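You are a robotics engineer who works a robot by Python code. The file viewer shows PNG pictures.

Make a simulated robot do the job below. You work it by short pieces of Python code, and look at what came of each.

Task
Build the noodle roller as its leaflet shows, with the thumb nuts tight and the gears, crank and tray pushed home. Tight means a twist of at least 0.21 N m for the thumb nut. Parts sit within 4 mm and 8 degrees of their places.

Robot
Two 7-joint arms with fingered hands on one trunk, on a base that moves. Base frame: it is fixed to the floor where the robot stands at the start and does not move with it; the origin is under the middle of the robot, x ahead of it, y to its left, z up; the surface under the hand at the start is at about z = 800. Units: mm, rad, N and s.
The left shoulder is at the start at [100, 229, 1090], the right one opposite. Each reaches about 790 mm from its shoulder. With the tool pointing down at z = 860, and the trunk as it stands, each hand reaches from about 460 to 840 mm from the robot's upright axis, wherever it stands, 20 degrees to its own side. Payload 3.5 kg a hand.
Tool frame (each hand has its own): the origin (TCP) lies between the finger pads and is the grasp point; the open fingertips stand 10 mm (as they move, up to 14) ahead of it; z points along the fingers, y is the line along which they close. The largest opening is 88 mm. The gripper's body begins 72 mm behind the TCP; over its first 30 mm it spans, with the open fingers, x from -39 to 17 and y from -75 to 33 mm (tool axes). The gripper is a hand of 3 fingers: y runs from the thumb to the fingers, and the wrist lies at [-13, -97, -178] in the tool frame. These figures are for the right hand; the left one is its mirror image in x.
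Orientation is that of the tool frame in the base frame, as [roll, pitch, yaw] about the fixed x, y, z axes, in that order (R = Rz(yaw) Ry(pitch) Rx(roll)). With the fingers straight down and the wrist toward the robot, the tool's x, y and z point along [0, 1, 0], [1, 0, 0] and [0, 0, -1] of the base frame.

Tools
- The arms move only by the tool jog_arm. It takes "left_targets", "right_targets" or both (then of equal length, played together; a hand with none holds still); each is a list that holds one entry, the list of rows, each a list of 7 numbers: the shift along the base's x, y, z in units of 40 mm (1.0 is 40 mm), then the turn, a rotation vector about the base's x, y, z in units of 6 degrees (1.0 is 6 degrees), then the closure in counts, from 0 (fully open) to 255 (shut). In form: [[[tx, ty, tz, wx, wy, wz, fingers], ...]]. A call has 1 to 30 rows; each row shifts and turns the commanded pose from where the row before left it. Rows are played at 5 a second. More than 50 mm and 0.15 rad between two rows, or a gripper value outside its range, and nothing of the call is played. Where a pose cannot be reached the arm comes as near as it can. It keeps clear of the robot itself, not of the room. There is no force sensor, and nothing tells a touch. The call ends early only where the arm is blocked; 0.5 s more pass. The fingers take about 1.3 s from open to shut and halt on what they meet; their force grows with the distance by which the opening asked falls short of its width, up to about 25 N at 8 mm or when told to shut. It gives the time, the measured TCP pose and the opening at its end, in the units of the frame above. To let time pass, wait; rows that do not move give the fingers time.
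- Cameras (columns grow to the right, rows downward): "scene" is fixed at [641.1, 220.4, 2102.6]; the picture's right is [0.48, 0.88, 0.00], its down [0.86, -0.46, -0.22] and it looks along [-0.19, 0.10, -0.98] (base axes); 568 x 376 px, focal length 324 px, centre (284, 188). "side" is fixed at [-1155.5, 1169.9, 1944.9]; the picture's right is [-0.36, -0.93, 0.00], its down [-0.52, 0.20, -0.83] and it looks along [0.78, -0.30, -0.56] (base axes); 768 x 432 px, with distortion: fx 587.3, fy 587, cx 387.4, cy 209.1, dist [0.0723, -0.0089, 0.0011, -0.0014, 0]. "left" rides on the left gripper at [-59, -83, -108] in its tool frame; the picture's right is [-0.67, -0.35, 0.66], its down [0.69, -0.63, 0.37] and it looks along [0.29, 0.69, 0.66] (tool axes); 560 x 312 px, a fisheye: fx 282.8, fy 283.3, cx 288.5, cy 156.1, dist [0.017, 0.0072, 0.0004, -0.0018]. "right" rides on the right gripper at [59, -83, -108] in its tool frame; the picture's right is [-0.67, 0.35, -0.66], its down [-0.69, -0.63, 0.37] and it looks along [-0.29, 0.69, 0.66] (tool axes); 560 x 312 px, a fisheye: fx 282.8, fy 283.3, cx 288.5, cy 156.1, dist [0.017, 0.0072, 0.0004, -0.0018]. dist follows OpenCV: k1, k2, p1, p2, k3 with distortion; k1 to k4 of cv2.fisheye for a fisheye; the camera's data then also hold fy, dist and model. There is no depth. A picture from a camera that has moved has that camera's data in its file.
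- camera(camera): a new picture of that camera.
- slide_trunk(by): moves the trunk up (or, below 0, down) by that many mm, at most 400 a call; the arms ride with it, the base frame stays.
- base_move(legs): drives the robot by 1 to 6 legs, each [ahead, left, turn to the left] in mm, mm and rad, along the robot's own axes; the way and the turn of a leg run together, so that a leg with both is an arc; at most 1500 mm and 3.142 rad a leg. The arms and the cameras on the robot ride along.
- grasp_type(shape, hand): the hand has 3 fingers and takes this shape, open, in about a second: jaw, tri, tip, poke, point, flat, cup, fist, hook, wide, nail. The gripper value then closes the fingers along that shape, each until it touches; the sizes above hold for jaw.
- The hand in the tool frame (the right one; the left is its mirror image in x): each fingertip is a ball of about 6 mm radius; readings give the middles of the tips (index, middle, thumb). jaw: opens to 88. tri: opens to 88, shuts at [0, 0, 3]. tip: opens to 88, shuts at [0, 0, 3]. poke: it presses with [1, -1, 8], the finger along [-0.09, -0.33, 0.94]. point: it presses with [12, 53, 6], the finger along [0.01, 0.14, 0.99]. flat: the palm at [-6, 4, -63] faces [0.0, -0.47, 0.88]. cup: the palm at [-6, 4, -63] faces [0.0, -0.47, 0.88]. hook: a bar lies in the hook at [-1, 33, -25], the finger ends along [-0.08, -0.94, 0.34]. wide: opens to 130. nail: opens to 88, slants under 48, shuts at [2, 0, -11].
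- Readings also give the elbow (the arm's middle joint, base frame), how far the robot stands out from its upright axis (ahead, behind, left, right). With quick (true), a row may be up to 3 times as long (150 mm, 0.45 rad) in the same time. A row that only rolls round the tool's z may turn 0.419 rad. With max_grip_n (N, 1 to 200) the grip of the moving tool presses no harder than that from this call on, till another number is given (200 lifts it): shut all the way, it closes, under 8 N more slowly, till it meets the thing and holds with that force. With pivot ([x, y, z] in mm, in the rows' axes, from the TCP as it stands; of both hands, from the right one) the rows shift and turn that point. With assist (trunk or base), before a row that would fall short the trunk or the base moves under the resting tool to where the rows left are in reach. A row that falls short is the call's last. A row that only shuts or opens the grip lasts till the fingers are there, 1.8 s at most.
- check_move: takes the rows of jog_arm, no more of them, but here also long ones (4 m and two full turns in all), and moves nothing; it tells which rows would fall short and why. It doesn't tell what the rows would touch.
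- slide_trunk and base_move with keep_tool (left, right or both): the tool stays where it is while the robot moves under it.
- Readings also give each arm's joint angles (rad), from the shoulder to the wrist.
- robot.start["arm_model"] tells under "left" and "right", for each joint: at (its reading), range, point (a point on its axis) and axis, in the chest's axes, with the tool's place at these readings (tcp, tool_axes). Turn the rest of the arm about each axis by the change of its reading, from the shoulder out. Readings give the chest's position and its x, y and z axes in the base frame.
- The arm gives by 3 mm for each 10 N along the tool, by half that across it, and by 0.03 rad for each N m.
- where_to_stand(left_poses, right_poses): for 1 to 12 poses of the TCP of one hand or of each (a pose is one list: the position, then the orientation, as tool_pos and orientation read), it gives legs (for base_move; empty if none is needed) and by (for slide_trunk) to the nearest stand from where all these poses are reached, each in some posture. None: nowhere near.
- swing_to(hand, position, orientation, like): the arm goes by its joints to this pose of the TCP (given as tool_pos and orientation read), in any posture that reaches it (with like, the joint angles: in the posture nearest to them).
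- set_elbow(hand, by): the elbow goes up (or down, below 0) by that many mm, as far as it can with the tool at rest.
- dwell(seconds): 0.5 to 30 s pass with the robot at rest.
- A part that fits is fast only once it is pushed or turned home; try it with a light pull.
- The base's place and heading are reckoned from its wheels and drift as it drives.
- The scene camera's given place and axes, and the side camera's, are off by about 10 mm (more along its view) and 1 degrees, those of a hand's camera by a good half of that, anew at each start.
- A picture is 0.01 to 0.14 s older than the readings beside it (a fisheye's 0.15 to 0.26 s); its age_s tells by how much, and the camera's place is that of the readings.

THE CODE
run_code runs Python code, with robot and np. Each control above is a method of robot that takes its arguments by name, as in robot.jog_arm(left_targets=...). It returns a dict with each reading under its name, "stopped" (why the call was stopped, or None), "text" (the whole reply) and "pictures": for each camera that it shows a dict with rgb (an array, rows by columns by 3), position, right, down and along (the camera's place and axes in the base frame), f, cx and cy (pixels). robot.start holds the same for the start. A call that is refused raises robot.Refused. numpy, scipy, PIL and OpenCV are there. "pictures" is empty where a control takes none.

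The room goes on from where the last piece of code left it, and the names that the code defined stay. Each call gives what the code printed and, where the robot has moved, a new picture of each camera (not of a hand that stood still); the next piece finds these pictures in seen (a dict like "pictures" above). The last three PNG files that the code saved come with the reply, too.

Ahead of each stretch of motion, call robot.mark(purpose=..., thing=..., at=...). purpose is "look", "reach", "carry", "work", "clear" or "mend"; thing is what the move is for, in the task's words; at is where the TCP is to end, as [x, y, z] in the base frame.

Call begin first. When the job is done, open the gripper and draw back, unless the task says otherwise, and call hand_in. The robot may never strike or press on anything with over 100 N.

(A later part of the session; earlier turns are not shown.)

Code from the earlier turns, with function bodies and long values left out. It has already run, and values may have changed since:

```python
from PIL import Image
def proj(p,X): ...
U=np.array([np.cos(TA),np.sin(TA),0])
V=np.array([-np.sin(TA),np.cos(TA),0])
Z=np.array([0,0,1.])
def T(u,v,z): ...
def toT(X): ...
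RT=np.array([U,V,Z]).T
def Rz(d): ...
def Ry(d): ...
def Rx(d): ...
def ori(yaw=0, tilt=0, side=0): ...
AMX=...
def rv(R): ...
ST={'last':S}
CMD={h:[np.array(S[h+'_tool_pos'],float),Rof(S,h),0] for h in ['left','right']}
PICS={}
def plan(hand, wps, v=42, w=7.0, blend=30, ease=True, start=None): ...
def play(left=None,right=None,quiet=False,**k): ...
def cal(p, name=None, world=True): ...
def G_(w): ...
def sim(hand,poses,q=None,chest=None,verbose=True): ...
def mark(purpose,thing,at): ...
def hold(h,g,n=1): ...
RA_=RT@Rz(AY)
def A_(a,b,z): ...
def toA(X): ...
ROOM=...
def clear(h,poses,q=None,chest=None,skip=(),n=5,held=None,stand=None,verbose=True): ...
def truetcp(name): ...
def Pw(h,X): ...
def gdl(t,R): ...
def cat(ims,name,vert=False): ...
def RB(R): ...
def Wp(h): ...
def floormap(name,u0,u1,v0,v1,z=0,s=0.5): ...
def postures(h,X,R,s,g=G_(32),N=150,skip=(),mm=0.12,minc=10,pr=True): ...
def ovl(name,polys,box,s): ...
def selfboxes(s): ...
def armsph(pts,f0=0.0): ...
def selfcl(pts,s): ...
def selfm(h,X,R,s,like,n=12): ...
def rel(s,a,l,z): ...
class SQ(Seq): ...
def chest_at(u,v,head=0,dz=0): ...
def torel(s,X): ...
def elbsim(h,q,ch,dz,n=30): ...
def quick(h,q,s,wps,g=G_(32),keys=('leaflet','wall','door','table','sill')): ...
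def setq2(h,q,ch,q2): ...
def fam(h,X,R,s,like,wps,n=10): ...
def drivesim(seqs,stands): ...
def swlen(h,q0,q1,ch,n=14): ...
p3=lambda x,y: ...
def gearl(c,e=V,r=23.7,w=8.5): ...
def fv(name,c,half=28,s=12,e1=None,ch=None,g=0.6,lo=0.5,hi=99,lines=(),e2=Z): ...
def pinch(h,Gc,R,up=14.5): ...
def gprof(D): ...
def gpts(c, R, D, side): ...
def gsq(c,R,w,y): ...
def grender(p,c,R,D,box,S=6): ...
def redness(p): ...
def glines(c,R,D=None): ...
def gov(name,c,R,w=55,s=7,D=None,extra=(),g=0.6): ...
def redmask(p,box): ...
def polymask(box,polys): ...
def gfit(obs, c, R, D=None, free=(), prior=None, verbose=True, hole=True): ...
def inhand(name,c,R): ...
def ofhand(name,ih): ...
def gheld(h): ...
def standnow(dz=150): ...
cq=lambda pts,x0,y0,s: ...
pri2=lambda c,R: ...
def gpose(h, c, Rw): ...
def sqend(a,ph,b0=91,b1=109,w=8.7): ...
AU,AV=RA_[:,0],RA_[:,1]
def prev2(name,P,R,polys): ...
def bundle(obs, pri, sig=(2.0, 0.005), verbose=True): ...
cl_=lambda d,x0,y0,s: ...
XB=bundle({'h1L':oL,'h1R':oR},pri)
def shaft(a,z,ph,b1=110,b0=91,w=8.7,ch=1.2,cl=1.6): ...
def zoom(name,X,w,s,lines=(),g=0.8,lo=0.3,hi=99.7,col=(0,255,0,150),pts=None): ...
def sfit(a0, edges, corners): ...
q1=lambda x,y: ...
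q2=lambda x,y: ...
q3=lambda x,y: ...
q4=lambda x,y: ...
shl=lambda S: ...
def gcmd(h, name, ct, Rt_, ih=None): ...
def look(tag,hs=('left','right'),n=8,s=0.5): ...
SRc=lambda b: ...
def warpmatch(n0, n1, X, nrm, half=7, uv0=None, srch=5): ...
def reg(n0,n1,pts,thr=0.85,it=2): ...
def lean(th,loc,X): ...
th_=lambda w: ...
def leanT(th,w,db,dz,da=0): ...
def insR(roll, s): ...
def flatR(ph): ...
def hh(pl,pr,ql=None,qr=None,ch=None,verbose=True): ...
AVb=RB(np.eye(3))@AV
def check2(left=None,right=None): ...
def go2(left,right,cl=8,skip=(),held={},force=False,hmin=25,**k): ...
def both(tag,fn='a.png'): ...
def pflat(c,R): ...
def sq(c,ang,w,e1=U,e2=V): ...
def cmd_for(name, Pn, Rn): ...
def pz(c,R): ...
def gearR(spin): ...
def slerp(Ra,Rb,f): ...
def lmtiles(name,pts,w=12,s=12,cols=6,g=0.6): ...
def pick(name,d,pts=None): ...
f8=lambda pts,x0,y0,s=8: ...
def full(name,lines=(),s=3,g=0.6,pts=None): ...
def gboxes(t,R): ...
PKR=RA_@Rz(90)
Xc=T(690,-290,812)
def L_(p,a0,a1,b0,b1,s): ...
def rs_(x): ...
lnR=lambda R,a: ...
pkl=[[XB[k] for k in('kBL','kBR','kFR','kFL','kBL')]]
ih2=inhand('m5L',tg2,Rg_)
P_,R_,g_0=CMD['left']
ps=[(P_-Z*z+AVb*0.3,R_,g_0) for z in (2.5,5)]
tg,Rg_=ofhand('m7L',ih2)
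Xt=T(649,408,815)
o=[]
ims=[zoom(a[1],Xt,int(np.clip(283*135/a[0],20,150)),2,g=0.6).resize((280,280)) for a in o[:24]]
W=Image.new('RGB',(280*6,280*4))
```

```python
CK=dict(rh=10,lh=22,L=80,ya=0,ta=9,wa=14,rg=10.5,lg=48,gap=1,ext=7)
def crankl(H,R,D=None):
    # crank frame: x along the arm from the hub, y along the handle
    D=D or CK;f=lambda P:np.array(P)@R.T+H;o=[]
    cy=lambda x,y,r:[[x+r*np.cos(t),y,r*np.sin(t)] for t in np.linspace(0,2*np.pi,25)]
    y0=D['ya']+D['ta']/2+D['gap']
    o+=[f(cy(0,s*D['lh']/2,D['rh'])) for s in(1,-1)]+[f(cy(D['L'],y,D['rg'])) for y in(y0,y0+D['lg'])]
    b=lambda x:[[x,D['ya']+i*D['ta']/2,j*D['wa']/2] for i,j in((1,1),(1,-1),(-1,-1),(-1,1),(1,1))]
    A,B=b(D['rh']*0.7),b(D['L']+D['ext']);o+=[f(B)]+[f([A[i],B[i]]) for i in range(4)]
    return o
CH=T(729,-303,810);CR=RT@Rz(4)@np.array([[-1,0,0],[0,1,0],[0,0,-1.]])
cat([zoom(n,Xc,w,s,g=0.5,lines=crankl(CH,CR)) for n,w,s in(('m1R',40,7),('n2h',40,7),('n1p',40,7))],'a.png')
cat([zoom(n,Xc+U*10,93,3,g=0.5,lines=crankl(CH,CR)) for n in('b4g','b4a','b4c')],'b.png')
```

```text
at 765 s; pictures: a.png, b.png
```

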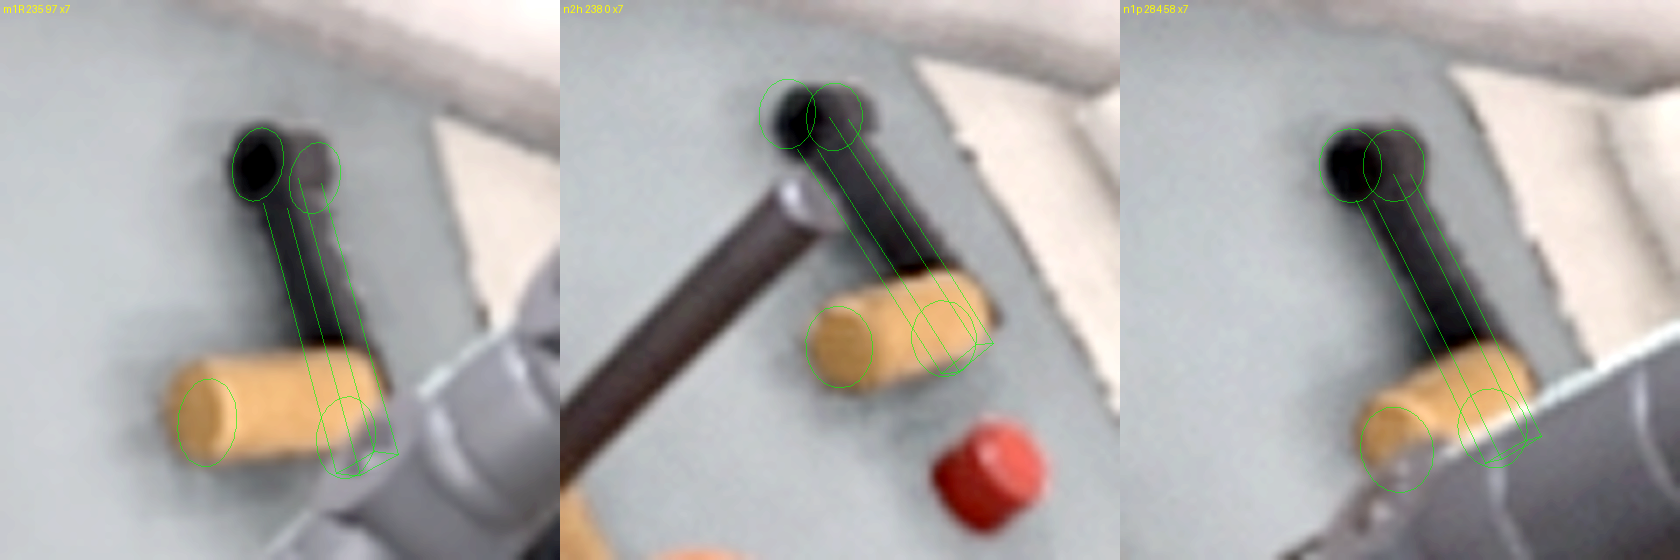

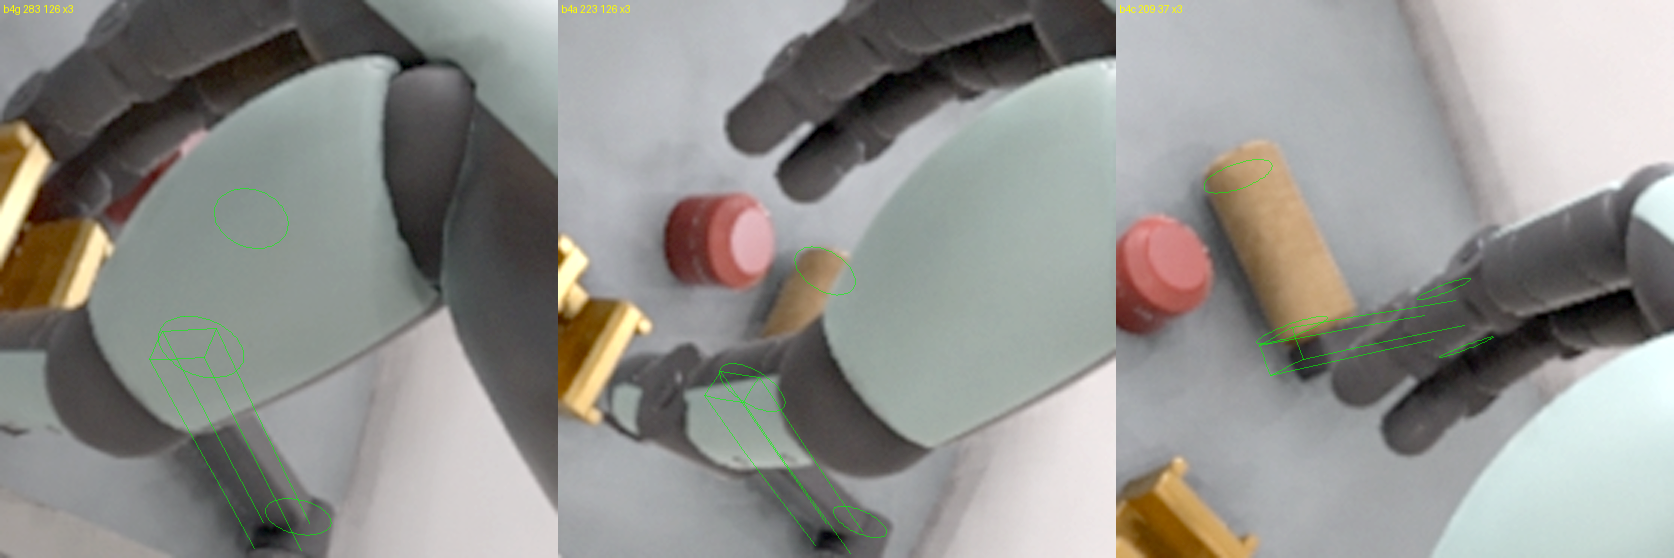

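```python
print(AMX['right']['rng'].round(2))
def shR(a,z,ph,b1,w=8.6,L=20.6):
    Rq=RA_@Ry(ph);f=lambda w,b:[A_(a,b,z)+Rq@np.array([x*w/2,0,y*w/2]) for x,y in((1,1),(1,-1),(-1,-1),(-1,1),(1,1))]
    A0,A1,A2=f(w,b1+L),f(w,b1+1.6),f(6.1,b1);return [A2,A1]+[[A0[i],A1[i],A2[i]] for i in range(4)]
cat([zoom('m1R',A_(-23,-98,924),24,16,g=0.9,lines=shR(-23.2,923.7,ph,-112)) for ph in(-19,)]+[zoom('m1R',A_(-23,-98,924),24,16,g=0.9)],'a.png')
cat([fv('l9L',A_(-23.2,104.6,923.7),26,14,e1=-AU,ch=0,lines=[sq(A_(-23.2,104.6,923.7),a,10.8,AU,-Z)]) for a in(-19,-7)],'b.png')
```

```text
[[-1.15  2.97]
 [-0.4   2.57]
 [-2.57  2.57]
 [ 0.03  2.51]
 [-2.86  2.86]
 [-2.86  2.86]
 [-3.    3.  ]]
at 765 s; pictures: a.png, b.png
```

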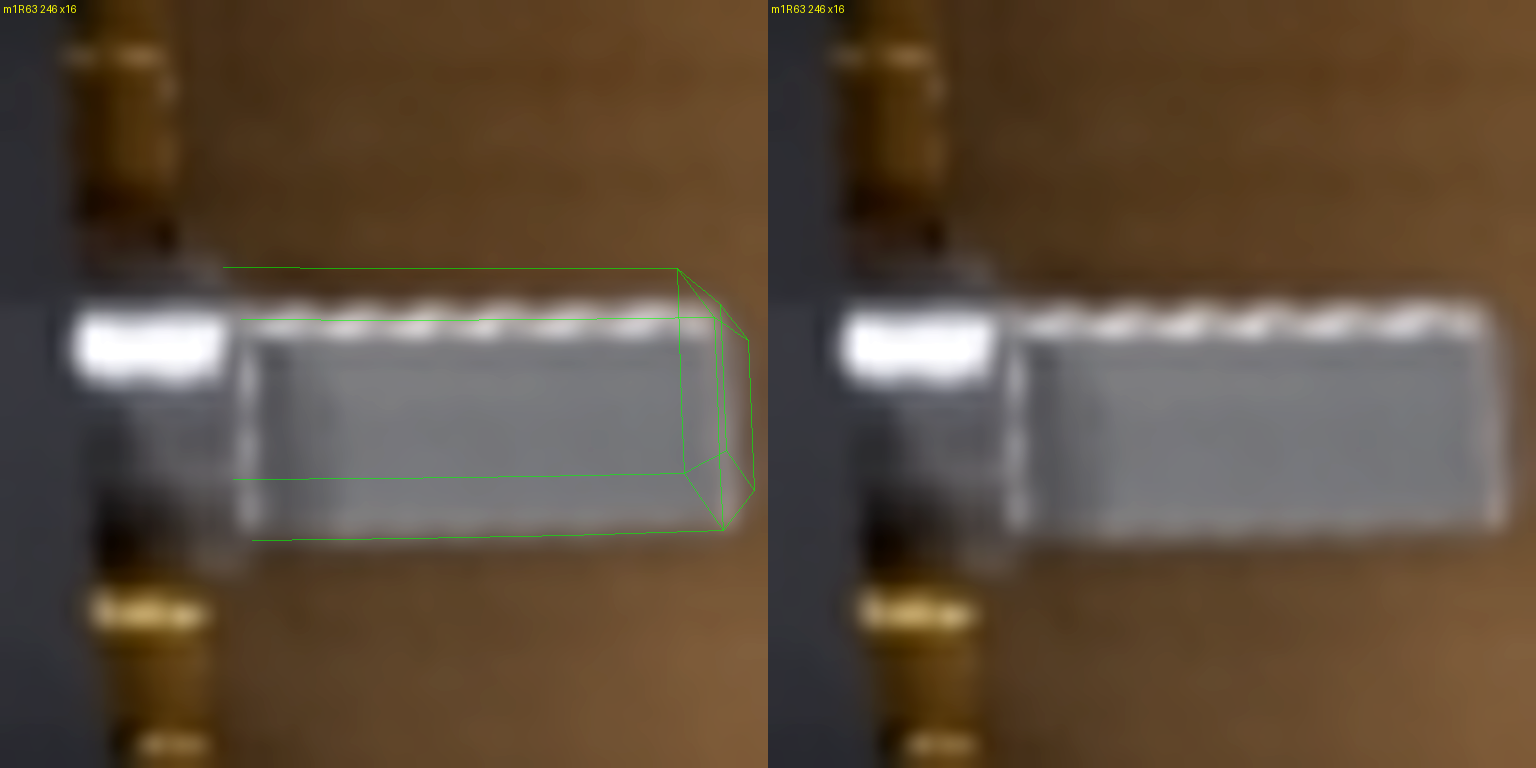

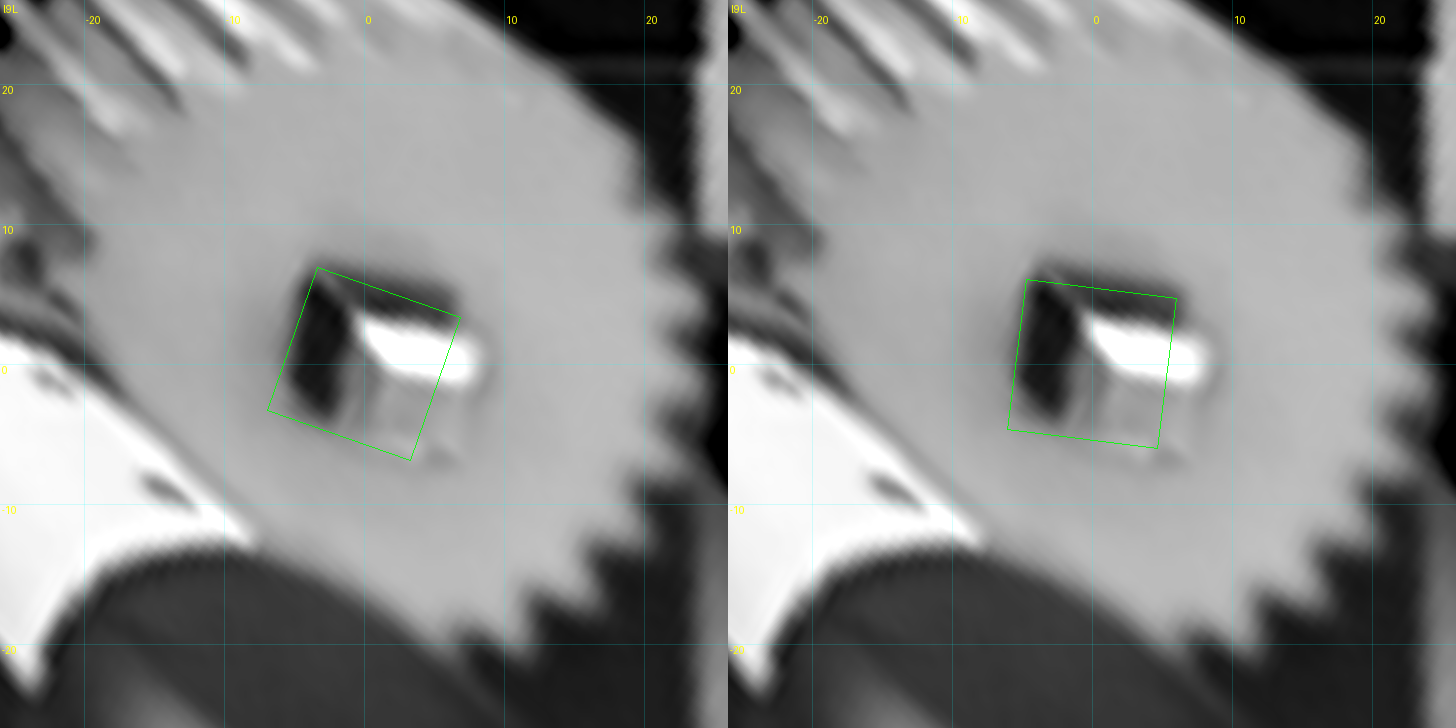

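```python
ROOM.update(gboxes(A_(-0.7,127.05,812.5),PKR))
CK.update(L=68,lg=52);CH=T(729,-303,810);CR=RT@Rz(11)@np.diag([-1,1,-1.])   # crank frame: x hub->handle, y along handle, z = down on the table
def crankW(al):  # placed, arm up and leaning al to the front
    ea=-AU*np.sin(np.radians(al))+Z*np.cos(np.radians(al));eh=-AV;return np.c_[ea,eh,np.cross(ea,eh)]
HB=A_(-23.2,-102,923.7)
def gripA(x,s):
    z=np.array([-np.sin(np.radians(s)),0,np.cos(np.radians(s))]);y=np.array([0,-1.,0]);R=np.c_[np.cross(y,z),y,z];return np.array([x,0,0])-R@np.array([-1,0,3.]),R
def gripH(yh,tau,sig):
    R=np.array([[0,-1,0],[1,0,0],[0,0,1.]])@Rx(-tau)@Ry(-sig);return np.array([CK['L'],yh,0])-R@np.array([-1,0,3.]),R
def tp(H,Rc,g): return H+Rc@g[0],Rc@g[1]
for nm,g in(('A',gripA(38,45)),('H',gripH(30,12,10))):
    P,R=tp(CH,CR,g);print(nm,'pick',toT(P).round(0),'wrist',toT(P+R@[-13,-97,-178]).round(0),(RT.T@R).round(2).tolist());P,R=tp(HB,crankW(12.5),g);print('  place',toT(P).round(0),'wrist',toT(P+R@[-13,-97,-178]).round(0))
for s in [(-40,30,0,50),(-40,110,0,50),(-40,110,0,150),(-40,30,0,150)]:
    for nm,g,al in(('A',gripA(38,45),-12),('H',gripH(30,12,10),12.5)):
        print(s,nm,'pick');postures('right',*tp(CH,CR,g),s,N=120,skip=('table','crank'),minc=0);print('   place');postures('right',*tp(HB,crankW(al),g),s,N=120,minc=0)
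```

```text
[ 268. -329. 1078.] m 0.44
   [ 1.78  1.2  -1.61  2.08  1.41 -0.57 -0.13] 97 postpins elb [ 270. -321. 1200.] m 0.43
   [ 2.31  1.04 -2.29  2.07  0.55 -0.12  0.73] 97 postpins elb [ 266. -258. 1300.] m 0.27
   [ 1.77  1.2  -1.59  2.08 -2.02  0.58  2.71] 97 postpins elb [ 270. -322. 1197.] m 0.29
   [ 1.5   1.17 -1.25  2.08 -2.08  0.8   2.55] 97 postpins elb [ 270. -332. 1145.] m 0.43
   [ 1.41  1.15 -1.14  2.08  1.49 -0.88 -0.19] 97 postpins elb [ 269. -333. 1125.] m 0.44
   [ 2.16  1.12 -2.09  2.07  1.17 -0.25  0.1 ] 97 postpins elb [ 268. -285. 1270.] m 0.44
   [ 2.35  1.01 -2.35  2.07  0.13 -0.1   1.17] 97 postpins elb [ 266. -249. 1308.] m 0.22
   [ 0.98  0.81 -0.53  2.06 -2.44  1.46  2.08] 91 postpins elb [ 261. -297.  994.] m 0.42
   [ 0.9   0.66 -0.38  2.05  1.55 -1.66 -0.23] 56 millbase elb [ 257. -267.  956.] m 0.46
   [ 0.87  0.58 -0.32  2.05 -2.68  1.76  1.82] 40 millbase elb [ 254. -251.  940.] m 0.18
(-40, 110, 0, 50) H pick
   [ 1.64  1.03 -2.18  1.11  0.53 -0.12  1.59] 46 millbase elb [ 295. -301. 1141.] m 0.38
   [ 0.96  0.98 -0.77  1.11  1.11 -0.7   0.36] 46 millbase elb [ 242. -331. 1014.] m 1.08
   [ 1.44  1.1  -1.76  1.12  1.09 -0.27  0.83] 46 millbase elb [ 276. -325. 1110.] m 0.80
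   [ 0.85  0.83 -0.41  1.1   1.02 -0.86  0.21] 46 millbase elb [ 236. -311.  974.] m 1.07
   [ 1.21  1.09 -1.31  1.12  1.16 -0.46  0.58] 46 millbase elb [ 259. -337. 1070.] m 1.09
   [ 1.72  0.19  2.38  1.11 -0.45 -0.93 -1.59] 46 millbase elb [ 349. -105. 1097.] m 0.19
   [ 1.48  1.09 -1.85  1.12 -2.22  0.24 -2.35] 46 millbase elb [ 280. -321. 1117.] m 0.65
   [ 1.72  0.98 -2.37  1.11 -0.26 -0.11  2.51] 46 millbase elb [ 305. -286. 1153.] m 0.20
   [ 1.64  1.03 -2.19  1.11 -2.68  0.12 -1.6 ] 46 millbase elb [ 295. -301. 1141.] m 0.18
   [ 1.6   1.05 -2.08  1.12  0.79 -0.15  1.28] 46 millbase elb [ 291. -308. 1134.] m 0.48
   [ 1.59  0.08  2.06  1.12 -0.26 -1.06 -1.35] 40 postpins elb [ 340.  -90. 1056.] m 0.48
   [ 0.81  0.57  0.06  1.1   0.84 -1.07 -0.03] 30 millbase elb [ 240. -260.  931.] m 0.97
   [ 0.9   0.26  0.6   1.11  0.56 -1.23 -0.35] 17 millbase elb [ 261. -185.  917.] m 0.67
   place
(-40, 110, 0, 150) A pick
   place
   [ 0.76  0.7  -0.7   1.81 -2.43  1.14  1.99] 97 postpins elb [ 206. -286. 1065.] m 0.43
   [ 1.15  0.94 -1.26  1.83 -2.2   0.67  2.44] 97 postpins elb [ 244. -313. 1175.] m 0.57
   [ 1.88  0.81 -2.27  1.82  2.46  0.21 -1.45] 97 postpins elb [ 283. -230. 1334.] m 0.30
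   [ 1.72  0.9  -2.03  1.82  0.46 -0.18  0.61] 97 postpins elb [ 277. -265. 1300.] m 0.53
   [ 1.94  0.75 -2.36  1.81 -0.79 -0.27  2.1 ] 97 postpins elb [ 285. -212. 1347.] m 0.20
   [ 1.77  0.88 -2.1   1.82  0.16 -0.16  0.94] 97 postpins elb [ 279. -256. 1310.] m 0.46
   [ 0.9   0.83 -0.92  1.82  1.33 -0.94 -0.47] 97 postpins elb [ 222. -306. 1110.] m 0.70
   [ 1.84  0.84 -2.21  1.82 -0.34 -0.18  1.51] 97 postpins elb [ 282. -240. 1325.] m 0.36
   [ 1.23  0.96 -1.38  1.83  1.26 -0.59 -0.32] 97 postpins elb [ 250. -311. 1196.] m 0.69
   [ 1.96  0.73 -2.39  1.81  2.15  0.3  -1.1 ] 97 postpins elb [ 286. -205. 1351.] m 0.17
   [ 1.56  0.95 -1.82  1.83  0.97 -0.29  0.04] 97 postpins elb [ 269. -287. 1267.] m 0.69
   [ 1.71  0.91 -2.02  1.82 -2.71  0.19 -2.7 ] 97 postpins elb [ 276. -267. 1297.] m 0.15
   [ 0.68  0.59 -0.56  1.81  1.33 -1.29 -0.57] 97 postpins elb [ 195. -266. 1037.] m 0.71
   [ 0.56  0.29 -0.26  1.8   1.27 -1.62 -0.68] 47 postpins elb [ 169. -196.  985.] m 0.69
   [ 0.53 -0.16  0.12  1.8   1.12 -2.01 -0.89] 34 postpins elb [146. -74. 971.] m 0.24
(-40, 110, 0, 150) H pick
   place
   [ 1.41  0.88 -1.78  2.17  0.61 -1.46 -0.82] 81 postpins elb [ 272. -281. 1221.] m 0.34
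   [ 1.98  0.54 -2.43  2.15  0.56 -1.29 -0.15] 81 postpins elb [ 297. -149. 1345.] m 0.13
   [ 0.89  0.84 -1.2   2.17  0.6  -1.57 -1.29] 81 postpins elb [ 216. -308. 1103.] m 0.34
   [ 0.14 -0.14 -0.26  2.13  2.51  1.54 -0.43] 81 postpins elb [ 39. -84. 933.] m 0.26
   [ 1.75  0.75 -2.16  2.16  0.59 -1.37 -0.48] 81 postpins elb [ 295. -224. 1295.] m 0.35
   [ 0.12 -0.23 -0.21  2.13  0.25 -1.52 -2.77] 81 postpins elb [ 33. -61. 937.] m 0.18
   [ 0.57  0.65 -0.83  2.16  0.55 -1.62 -1.66] 77 postpins elb [ 161. -282. 1019.] m 0.36
   [ 0.22  0.1  -0.39  2.14  0.36 -1.59 -2.37] 74 postpins elb [  66. -152.  934.] m 0.38
   [ 0.51  0.59 -0.77  2.16  2.7   1.62  0.43] 73 postpins elb [ 149. -272. 1004.] m 0.16
   [ 0.3   0.28 -0.5   2.14  2.6   1.62  0.02] 68 postpins elb [  91. -199.  948.] m 0.26
(-40, 30, 0, 150) A pick
   place
   [ 0.96  0.6  -0.94  1.73  1.19 -1.05 -0.31] 97 postpins elb [ 250. -322. 1090.] m 0.78
   [ 0.94  0.58 -0.9   1.73 -2.54  1.08  2.23] 97 postpins elb [ 246. -319. 1082.] m 0.32
   [ 1.58  0.74 -1.77  1.74  0.9  -0.42  0.26] 97 postpins elb [ 297. -308. 1255.] m 0.78
   [ 1.85  0.63 -2.13  1.73  0.14 -0.26  1.2 ] 97 postpins elb [ 301. -260. 1318.] m 0.43
   [ 1.73  0.69 -1.97  1.73 -2.69  0.31 -2.66] 97 postpins elb [ 301. -286. 1290.] m 0.17
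   [ 2.03  0.48 -2.4   1.72 -0.57 -0.35  2.18] 97 postpins elb [ 295. -206. 1355.] m 0.17
   [ 1.27  0.74 -1.36  1.74  1.13 -0.71 -0.1 ] 97 postpins elb [ 281. -332. 1177.] m 0.78
   [ 1.75  0.69 -1.99  1.73  0.55 -0.3   0.7 ] 97 postpins elb [ 301. -282. 1294.] m 0.58
   [ 1.94  0.57 -2.25  1.73 -0.24 -0.27  1.68] 97 postpins elb [ 300. -238. 1336.] m 0.31
   [ 0.73  0.33 -0.57  1.72  1.15 -1.39 -0.49] 89 postpins elb [ 209. -271. 1017.] m 0.73
   [ 0.59  0.01 -0.25  1.71  1.04 -1.68 -0.69] 39 postpins elb [ 169. -190.  979.] m 0.41
(-40, 30, 0, 150) H pick
   [ 1.07  0.12  1.26  0.41 -0.1  -0.53 -0.88] 46 millbase elb [ 268. -227. 1081.] m 0.38
   [ 0.95  0.36 -0.25  0.4  -2.63  0.46  2.7 ] 46 millbase elb [ 258. -269. 1074.] m 0.24
   [ 0.96  0.22  0.45  0.4   0.36 -0.53 -0.5 ] 46 millbase elb [ 259. -248. 1070.] m 0.37
   [1.21 0.13 2.01 0.41 2.38 0.45 1.67] 46 millbase elb [ 279. -222. 1101.] m 0.37
   [ 0.97  0.42 -0.6   0.4   0.95 -0.41 -0.07] 46 millbase elb [ 260. -277. 1081.] m 0.37
   [1.15 0.11 1.7  0.41 2.54 0.5  1.8 ] 46 millbase elb [ 274. -222. 1092.] m 0.32
   [ 0.99  0.17  0.75  0.4   0.18 -0.54 -0.64] 46 millbase elb [ 261. -239. 1072.] m 0.37
   [ 1.2   0.12  1.94  0.41 -0.49 -0.46 -1.2 ] 46 millbase elb [ 278. -222. 1099.] m 0.37
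   [ 0.94  0.34 -0.14  0.4   0.69 -0.48 -0.25] 46 millbase elb [ 258. -266. 1073.] m 0.36
   [ 1.26  0.45 -2.34  0.41  0.29  0.06  2.04] 46 millbase elb [ 284. -269. 1123.] m 0.22
   [ 1.24  0.47 -2.17  0.41  2.56 -0.06 -0.34] 46 millbase elb [ 282. -273. 1121.] m 0.30
   [ 1.26  0.17  2.36  0.41 -0.75 -0.39 -1.4 ] 46 millbase elb [ 284. -226. 1111.] m 0.20
   [ 1.27  0.45 -2.37  0.41 -2.68 -0.06 -1.19] 46 millbase elb [ 284. -268. 1124.] m 0.18
   [1.26 0.16 2.32 0.41 2.22 0.4  1.56] 46 millbase elb [ 283. -226. 1110.] m 0.25
   [ 1.01  0.47 -0.93  0.41  1.13 -0.34  0.04] 46 millbase elb [ 264. -282. 1089.] m 0.37
   [ 1.08  0.5  -1.29  0.41  1.34 -0.26  0.14] 46 millbase elb [ 269. -285. 1099.] m 0.38
   [ 1.27  0.44 -2.41  0.41  0.61  0.06  1.79] 46 millbase elb [ 284. -267. 1124.] m 0.15
   [ 1.21  0.49 -1.98  0.41  2.03 -0.1   0.03] 46 millbase elb [ 279. -277. 1117.] m 0.37
   [ 1.16  0.51 -1.73  0.41  1.67 -0.16  0.17] 46 millbase elb [ 275. -282. 1111.] m 0.38
   place
   [ 0.87  0.53 -1.13  2.03  2.66  1.76  0.74] 81 postpins elb [ 231. -310. 1055.] m 0.20
   [ 1.07  0.61 -1.34  2.03  0.69 -1.73 -1.1 ] 81 postpins elb [ 264. -314. 1110.] m 0.48
   [ 2.12  0.21 -2.42  2.01  0.76 -1.2  -0.04] 81 postpins elb [ 281. -123. 1357.] m 0.15
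   [ 0.17 -0.28 -0.41  1.99  2.32  1.49 -0.3 ] 81 postpins elb [  43. -119.  945.] m 0.12
   [ 1.56  0.6  -1.84  2.03  0.78 -1.56 -0.66] 81 postpins elb [ 307. -272. 1234.] m 0.48
   [ 0.75  0.47 -1.01  2.02  0.55 -1.77 -1.46] 74 postpins elb [ 208. -301. 1025.] m 0.49
   [ 0.36  0.07 -0.61  2.    2.39  1.66  0.03] 64 postpins elb [ 104. -210.  945.] m 0.47
   [ 0.61  0.36 -0.87  2.02  2.52  1.76  0.41] 63 postpins elb [ 176. -281.  992.] m 0.34
   [ 0.5   0.25 -0.76  2.01  0.38 -1.73 -1.83] 59 postpins elb [ 147. -255.  967.] m 0.50
at 765 s; pictures: none, as the robot has not moved
```

```python
def pc_(h,X,R,s,skip=(),N=100,**k):
    o=postures(h,X,R,s,N=N,skip=skip,minc=0,pr=False,**k)
    if not o: return '-'
    b=max(o,key=lambda a:min(a[4],0.5)+min(a[1],40)/100);return '%d m%.2f c%d %s'%(len(o),b[4],b[1],b[0].round(1))
for s in [(-40,30,0,0),(-40,110,0,0),(-40,30,0,60),(-40,110,0,60),(-40,-40,0,60),(-60,60,0,100),(-40,60,-15,60)]:
    print(s)
    print('  A pick',[pc_('right',*tp(CH,CR,gripA(38,s_)),s,skip=('table','crank')) for s_ in(15,30,45)])
    print('  H pick',pc_('right',*tp(CH,CR,gripH(30,12,10)),s,skip=('table','crank')),'| place',pc_('right',*tp(HB,crankW(12.5),gripH(30,12,10)),s))
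```

```text
(-40, 30, 0, 0)
  A pick ['14 m0.55 c71 [ 1.4  0.7 -1.   0.9  1.1 -1.8  2.5]', '7 m0.47 c59 [ 1.8  0.9 -2.1  1.2 -2.3  1.1 -0.8]', '3 m0.20 c27 [ 1.1  0.8 -0.7  1.3  0.6 -1.5  2.8]']
  H pick 10 m0.67 c46 [ 1.7  1.2 -1.9  1.5  0.9 -0.5  1.3] | place 3 m0.15 c49 [ 1.3  0.6 -0.9  2.4  1.5 -2.5 -0.8]
(-40, 110, 0, 0)
  A pick ['16 m0.61 c71 [ 1.7  0.8 -2.   0.8 -2.1  1.2 -1.5]', '8 m0.56 c59 [ 1.2  0.9 -0.8  1.1  0.9 -1.5  2.4]', '3 m0.42 c27 [ 1.   0.9 -0.6  1.3  0.6 -1.3  2.6]']
  H pick 11 m1.19 c46 [ 1.2  1.2 -1.   1.3  1.2 -0.7  0.6] | place -
(-40, 30, 0, 60)
  A pick ['-', '15 m0.52 c59 [ 1.1  0.6 -0.7  0.8  0.6 -1.4  2.5]', '11 m0.41 c27 [ 0.9  0.6 -0.5  1.   0.3 -1.2  2.6]']
  H pick 13 m1.06 c46 [ 0.8  0.7 -0.4  1.2  0.8 -1.   0.4] | place 9 m0.25 c45 [ 1.   0.5 -0.9  2.3  2.5  2.3  0.3]
(-40, 110, 0, 60)
  A pick ['-', '14 m0.65 c59 [ 1.2  0.7 -0.9  0.7  0.7 -1.2  2.3]', '7 m0.55 c27 [ 0.9  0.7 -0.5  0.9  0.3 -1.1  2.5]']
  H pick 18 m1.02 c46 [ 0.9  0.8 -0.4  1.1  1.  -0.8  0.2] | place 2 m0.12 c44 [ 0.4 -0.1 -0.2  2.4  2.2  2.1 -0.7]
(-40, -40, 0, 60)
  A pick ['-', '14 m0.48 c45 [ 1.1  0.1  0.2  0.8 -0.3 -1.4  2.1]', '12 m0.41 c25 [ 0.9  0.4 -0.4  1.   0.1 -1.4  2.6]']
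  H pick 11 m1.22 c46 [ 1.2  0.8 -1.1  1.3  0.8 -0.8  1. ] | place 7 m0.43 c59 [ 1.2  0.4 -1.1  2.1  1.  -2.3 -1. ]
(-60, 60, 0, 100)
  A pick ['-', '-', '-']
  H pick 17 m0.68 c46 [ 0.9  0.4  0.2  0.7  0.6 -0.8 -0.2] | place 10 m0.36 c45 [ 0.5  0.1 -0.5  2.1  0.4 -1.9 -2.1]
(-40, 60, -15, 60)
  A pick ['-', '-', '-']
  H pick 12 m0.54 c46 [ 1.2  0.2  0.1  0.6  0.6 -0.8 -0.2] | place 6 m0.42 c50 [ 1.1  0.3 -0.9  2.1  0.9 -2.  -1.5]
at 765 s; pictures: none, as the robot has not moved
```

```python
cat([zoom('m1R',A_(23,-100,924),20,12,g=0.9,lines=shR(23.2,923.9,ph,-112)) for ph in(-20,-12,-4)],'a.png')
cat([fv(n,A_(23.2,104.6,923.9),14,18,e1=-AU,ch=0,lines=[sq(A_(23.2,104.6,923.9),a,10.8,AU,-Z)]) for n,a in(('k8L',-11.5),('l7L',-11.5))]+[fv('m5L',A_(23.2,109.4,923.9),14,18,e1=-AU,lines=[sq(A_(23.2,108,923.9),-11.5,8.6,AU,-Z)])],'b.png')
```

```text
at 765 s; pictures: a.png, b.png
```

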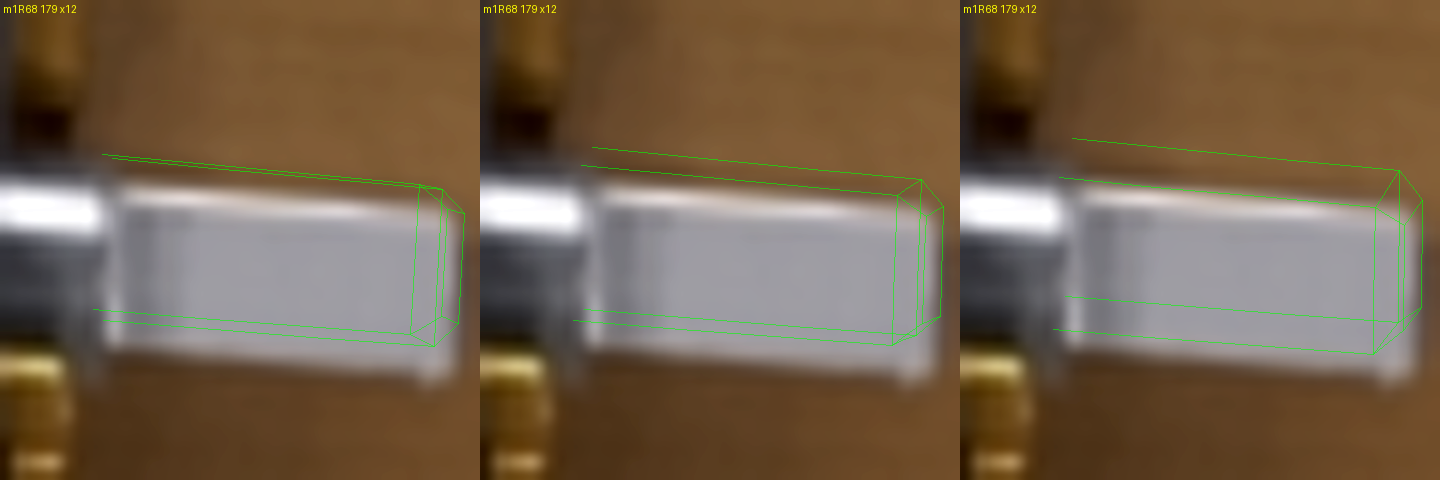

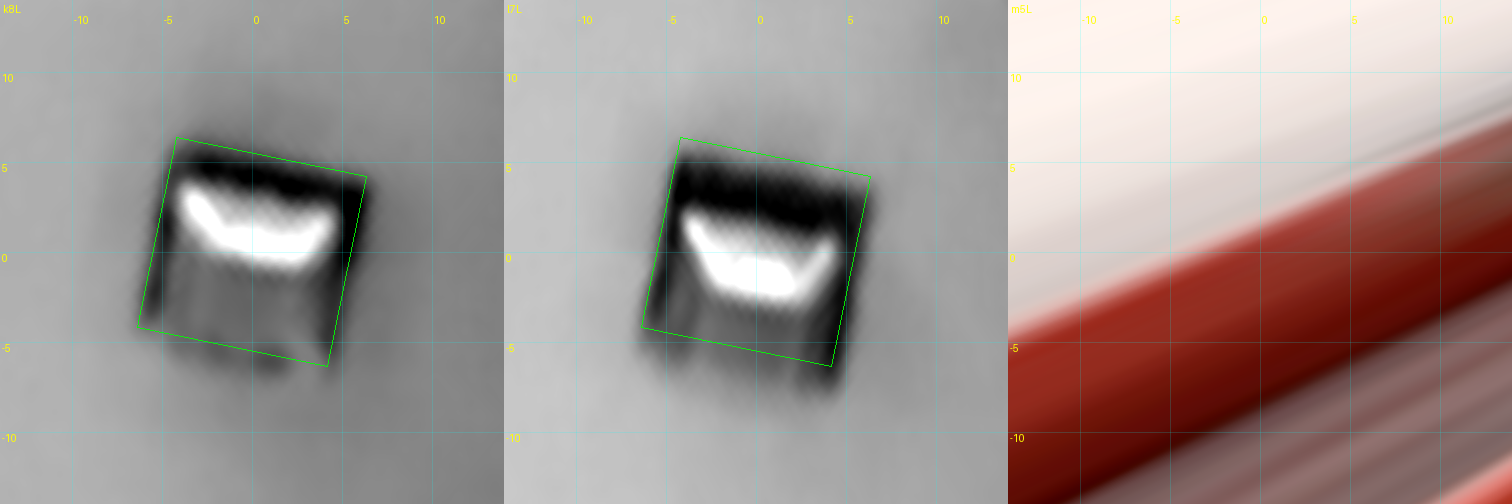

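```python
S8=standnow();print(S8)
def handleP(al,b=-135): return A_(-23.2-68*np.sin(np.radians(al)),b,923.7+68*np.cos(np.radians(al)))
for s in [(S8[0],S8[1],S8[2],0),(S8[0],S8[1],S8[2],40),(-35,180,0,0),(-35,180,0,40),(-35,130,0,20),(-35,130,0,50)]:
    print(np.round(s))
    print('  A pick',[pc_('right',*tp(CH,CR,gripA(38,s_)),s,skip=('table','crank'),g=G_(24)) for s_ in(45,)],'place',pc_('right',*tp(HB,crankW(-15),gripA(38,45)),s,g=G_(9)))
    print('  crank',[pc_('right',handleP(al),ori(0,t,12),s) for al,t in((0,0),(90,-10),(180,0))])
    print('  hopper',pc_('right',T(733,-55,840),ori(0,15,0),s,skip=('table','hopper'),g=G_(75)),pc_('right',T(493,127,987),ori(0,15,0),s,g=G_(55)))
    print('  tray',pc_('left',T(649,407,812),ori(0,0,0),s,skip=('table','tray'),g=G_(88)),pc_('left',T(410,127,845),ori(-90,0,20),s,g=G_(88)))
```

```text
(np.float64(-49.98758193258115), np.float64(237.2149175744218), np.float64(-1.0732648953308543), 150)
[-50. 237.  -1.   0.]
  A pick ['8 m0.64 c27 [ 1.2  1.1 -1.1  0.8  0.8 -0.8  2.4]'] place 8 m0.52 c99 [ 1.   1.3 -0.4  2.   2.  -1.3 -0.5]
  crank ['14 m0.43 c101 [ 1.   1.2 -0.2  2.1  1.8 -1.9  1.6]', '13 m0.31 c73 [-0.5  2.3  0.7  2.2  1.9 -0.8  1.3]', '8 m0.40 c10 [ 0.7  1.1 -0.4  2.1  1.4 -1.6  1.4]']
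  hopper 9 m0.89 c12 [ 1.5  0.9 -1.4  0.9  1.3 -0.6  0.9] 8 m0.35 c106 [ 2.6  1.  -2.2  2.2 -2.4  1.1 -1.5]
  tray 7 m0.64 c52 [ 1.9  0.9 -1.9  1.3  1.5 -0.8  1.4] 6 m0.63 c6 [ 2.2  0.5 -1.9  1.9  1.1 -0.5  0.8]
[-50. 237.  -1.  40.]
  A pick ['10 m0.36 c27 [ 1.3  0.8 -1.4  0.4 -2.3  0.5 -1.1]'] place 14 m0.56 c99 [ 1.   1.3 -0.6  2.   2.  -1.1 -0.7]
  crank ['10 m0.46 c79 [ 0.9  1.  -0.2  2.1  1.7 -2.   1.5]', '12 m0.30 c73 [ 0.8  1.3 -0.4  2.2  1.7 -1.6  1.5]', '11 m0.49 c10 [ 0.7  1.1 -0.5  2.   1.2 -1.4  1.3]']
  hopper 12 m0.57 c12 [ 1.3  0.2  0.8  0.6  0.1 -0.9 -0.1] 6 m0.42 c39 [ 0.9  0.1 -0.2  2.1  0.8 -2.4  1.3]
  tray 16 m0.70 c53 [ 1.7  0.8 -1.8  1.2 -2.2  0.8 -2.2] 9 m0.73 c6 [ 1.1  0.4 -1.   1.8  1.2 -1.4  0.2]
[-35 180   0   0]
  A pick ['3 m0.72 c17 [ 0.9  0.9 -0.3  1.1  0.5 -1.1  2.3]'] place 12 m0.41 c44 [ 1.   0.9 -0.2  2.1 -2.3  1.8  1.9]
  crank ['12 m0.33 c73 [ 1.1  0.9 -0.2  2.2  1.9 -2.3  1.9]', '10 m0.23 c73 [-0.6  2.3  0.9  2.3  1.7 -0.9  1.6]', '7 m0.29 c10 [ 0.8  1.  -0.5  2.2  1.3 -1.7  1.6]']
  hopper 10 m1.08 c12 [ 1.5  0.9 -1.3  1.1  1.1 -0.8  1.2] 8 m0.37 c73 [ 1.6  0.8 -1.   2.1  1.5 -2.2  2.3]
  tray 11 m0.70 c53 [ 1.8  1.  -1.8  1.4 -2.2  0.8 -2.3] 6 m0.46 c6 [ 1.2  0.5 -0.9  2.1  1.3 -1.5  0.3]
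[-35 180   0  40]
  A pick ['6 m0.53 c27 [ 1.   0.9 -0.7  0.9  0.5 -0.9  2.5]'] place 13 m0.45 c87 [ 0.9  1.  -0.3  2.1  1.8 -1.5 -0.3]
  crank ['11 m0.36 c47 [ 0.9  0.7 -0.1  2.2  1.7 -2.4  1.8]', '10 m0.20 c73 [ 0.8  1.1 -0.4  2.3  1.7 -1.9  1.8]', '7 m0.39 c8 [ 0.6  0.9 -0.4  2.1  1.2 -1.7  1.5]']
  hopper 10 m0.50 c12 [ 1.5  0.8 -1.6  0.9 -2.4  0.6 -2.3] 6 m0.41 c85 [ 1.4  0.7 -1.   2.1  1.3 -2.2  2.2]
  tray 12 m0.61 c57 [ 1.7  0.9 -2.   1.2  1.4 -0.6  1.3] 8 m0.56 c6 [ 1.   0.4 -0.8  2.   1.2 -1.5  0.1]
[-35 130   0  20]
  A pick ['4 m0.40 c27 [ 1.   0.9 -0.7  1.2  0.6 -1.2  2.6]'] place 10 m0.43 c45 [ 1.   0.7 -0.3  2.1  1.7 -1.8 -0.1]
  crank ['9 m0.34 c118 [ 1.2  0.9 -0.5  2.2  1.7 -2.1  1.9]', '7 m0.18 c73 [ 1.   0.9 -0.5  2.3  1.8 -2.2  2. ]', '6 m0.35 c10 [ 0.8  0.8 -0.6  2.2  1.2 -1.8  1.7]']
  hopper 10 m0.98 c12 [ 1.4  0.7 -1.   1.   0.9 -0.9  1.1] 8 m0.50 c106 [ 1.7  0.7 -1.2  2.   1.5 -2.1  2.3]
  tray 13 m1.21 c54 [ 1.4  1.  -1.2  1.3  1.3 -1.   1. ] 8 m0.41 c6 [ 1.   0.6 -0.8  2.1  1.4 -1.5  0.1]
[-35 130   0  50]
  A pick ['8 m0.52 c27 [ 0.9  0.8 -0.6  1.   0.4 -1.1  2.5]'] place 10 m0.47 c77 [ 0.9  0.8 -0.4  2.   1.6 -1.6 -0.2]
  crank ['8 m0.38 c53 [ 0.9  0.6 -0.2  2.1  1.6 -2.5  1.9]', '9 m0.23 c56 [ 0.8  0.8 -0.4  2.3  1.7 -2.3  1.9]', '5 m0.43 c10 [ 0.7  0.8 -0.6  2.1  1.1 -1.7  1.6]']
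  hopper 11 m0.81 c12 [ 1.5  0.6 -1.5  0.8  1.  -0.6  1.3] 8 m0.54 c106 [ 1.6  0.6 -1.2  2.   1.3 -2.1  2.3]
  tray 18 m0.61 c61 [ 1.7  0.9 -2.   1.2 -1.9  0.6 -2.3] 9 m0.49 c6 [ 0.8  0.5 -0.7  2.   1.3 -1.5 -0. ]
at 765 s; pictures: none, as the robot has not moved
```

```python
print({k:(toT(ROOM[k][0]).round(0),np.round(ROOM[k][1],0)) for k in('leaflet','leaffoot','rollF','rollF2','rollR','rollR2','wood')})
P_,R_,g_0=CMD['left'];Rw0=Wp('left')[1];Rtr=ori(-1.2,12,0)
rel_=[(P_+Z*2,R_,G_(64)),(P_+Z*3,R_,G_(76))]
wl=[(P_+Z*14+AVb*24,None,None),(Pw('left',T(505,335,900)),RB(slerp(Rw0,Rtr,0.4)),G_(60)),(Pw('left',T(578,389,880)),RB(Rtr),G_(30))]
pl=rel_+plan('left',wl,start=rel_[-1],v=28,blend=20)
Rs_=ori(-40,25,0);th=np.array([0.3,-13.4,2.2])
def tipP(a,z,b=-20): return Pw('right',A_(a,b,z)-Rs_@th)
gR_=CMD['right'][2]
pr=hold('right',gR_,4)+plan('right',[(tipP(-28.5,990,-60),RB(ori(-40,20,0)),None),(tipP(-28.5,958),RB(Rs_),None)],v=25,blend=15)
sim('left',pl);clear('left',pl,n=6);sim('right',pr);clear('right',pr,n=6);hh(pl,pr);print(check2(pl,pr));print(len(pl),len(pr))
```

```text
{'leaflet': (array([531., 738., 936.]), array([  3., 212., 153.])), 'leaffoot': (array([552., 735., 804.]), array([ 98., 210.,   4.])), 'rollF': (array([471., 126., 923.]), array([15., 58., 15.])), 'rollF2': (array([471., 126., 923.]), array([15., 58., 15.])), 'rollR': (array([516., 127., 923.]), array([15., 58., 15.])), 'rollR2': (array([516., 127., 923.]), array([15., 58., 15.])), 'wood': (array([493., 127., 813.]), array([ 95., 150.,  20.]))}
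left ok rows 11 min margin 0.60 j2 row 0 err 0.1 camgap 102 max dq 0.09 elbow zmin 980 end elb [ 198.  552. 1021.] q [ 0.71  0.41 -0.53  1.34  0.48 -1.16  1.02]
  clear: [('wood', (-8, 'fing', 0)), ('guardf', (1, 'thumb', 0)), ('guards', (3, 'thumb', 0)), ('guard', (8, 'knuck', 1)), ('nutFL', (11, 'cam', 0)), ('guardl', (18, 'palm', 1))]
right NOT OK rows 12 min margin -0.03 j7 row 11 err 0.1 camgap 100 max dq 0.12 elbow zmin 1147 end elb [ 271.  -77. 1147.] q [ 1.24  0.54 -1.41  1.72  1.32 -2.54  3.03]
  clear: [('rollF2', (10, 'thumb', 11)), ('rollF', (15, 'thumb', 11)), ('nutFR', (22, 'thumb', 9)), ('pinR', (23, 'fing', 10)), ('rod-54-74', (28, 'thumb', 8)), ('capR', (28, 'fing', 11))]
  hands (90, 'cam', 'cam', 11)
every row is in reach
left fingertips at the last pose, as now bent (base frame): [[446.0, 526.0, 885.0], [444.0, 539.0, 885.0], [382.0, 514.0, 871.0]]
right fingertips at the last pose, as now bent (base frame): [[411.0, 211.0, 970.0], [405.0, 198.0, 970.0], [387.0, 216.0, 960.0]]
11 12
at 765 s; pictures: scene, side
```

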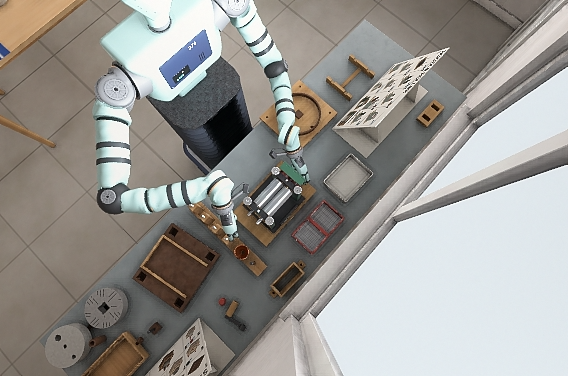

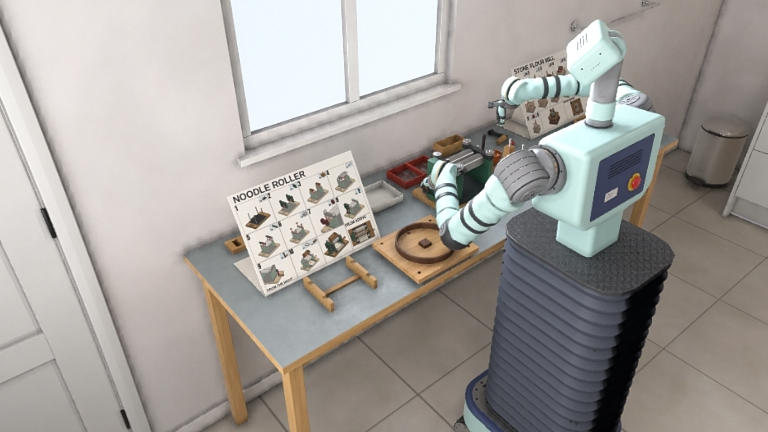

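```python
Rs_=ori(-10,18,0)
pr=hold('right',gR_,3)+plan('right',[(tipP(-28.5,992,-60),RB(ori(-18,14,0)),None),(tipP(-28.5,955),RB(Rs_),None)],v=25,blend=15)
mark('clear','guard',pl[-1][0])
r=go2(pl,pr,cl=0,skip=('wood',))
look('n1_');both('n1_')
print(toA(truetcp('n1_R')[0]+truetcp('n1_R')[1]@th).round(1),ST['last']['right_fingertips'])
```

```text
left ok rows 11 min margin 0.60 j2 row 0 err 0.1 camgap 102 max dq 0.09 elbow zmin 980 end elb [ 198.  552. 1021.] q [ 0.71  0.41 -0.53  1.34  0.48 -1.16  1.02]
  clear: [('guardf', (1, 'thumb', 0)), ('guards', (3, 'thumb', 0)), ('guard', (8, 'knuck', 1)), ('nutFL', (11, 'cam', 0))]
right ok rows 11 min margin 0.56 j4 row 7 err 0.0 camgap 100 max dq 0.11 elbow zmin 1149 end elb [ 240. -150. 1149.] q [ 1.13  0.78 -1.31  1.92  0.8  -1.75  2.19]
  clear: [('rollF2', (7, 'thumb', 10)), ('rollF', (12, 'thumb', 10)), ('rollR', (22, 'fing', 10)), ('pinR', (23, 'fing', 8))]
  hands (142, 'cam', 'cam', 7)
t 768.1 stopped None base [-142.6, 193.5, 0.274] chest [-149.7, 190.5, 1231.4]
left T [558.9 364.1 880.1] err [-0.3  2.2 -0.2] rot err [ 0.05 -0.13 -0.21] w 30.3 elb [ 185.  538. 1023.] q [ 0.7   0.42 -0.53  1.36  0.48 -1.17  1.01]
right T [448.2  79.1 962.4] err [-0.4 -0.9 -0.3] rot err [-0.04  0.1   0.11] w 14.2 elb [ 202. -172. 1152.] q [ 1.13  0.8  -1.31  1.94  0.8  -1.75  2.19]
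left settled [577.9 392.6 879.8] err [ 0.4  1.2 -0.5] [ 0.16  0.01 -0.22]
[-28.5 -20.9 956.8] [[5.2, 11.3, 3.1], [-9.0, 11.7, 3.1], [0.3, -13.4, 2.2]]
at 769 s; pictures: scene, right, left, side, a.png
```

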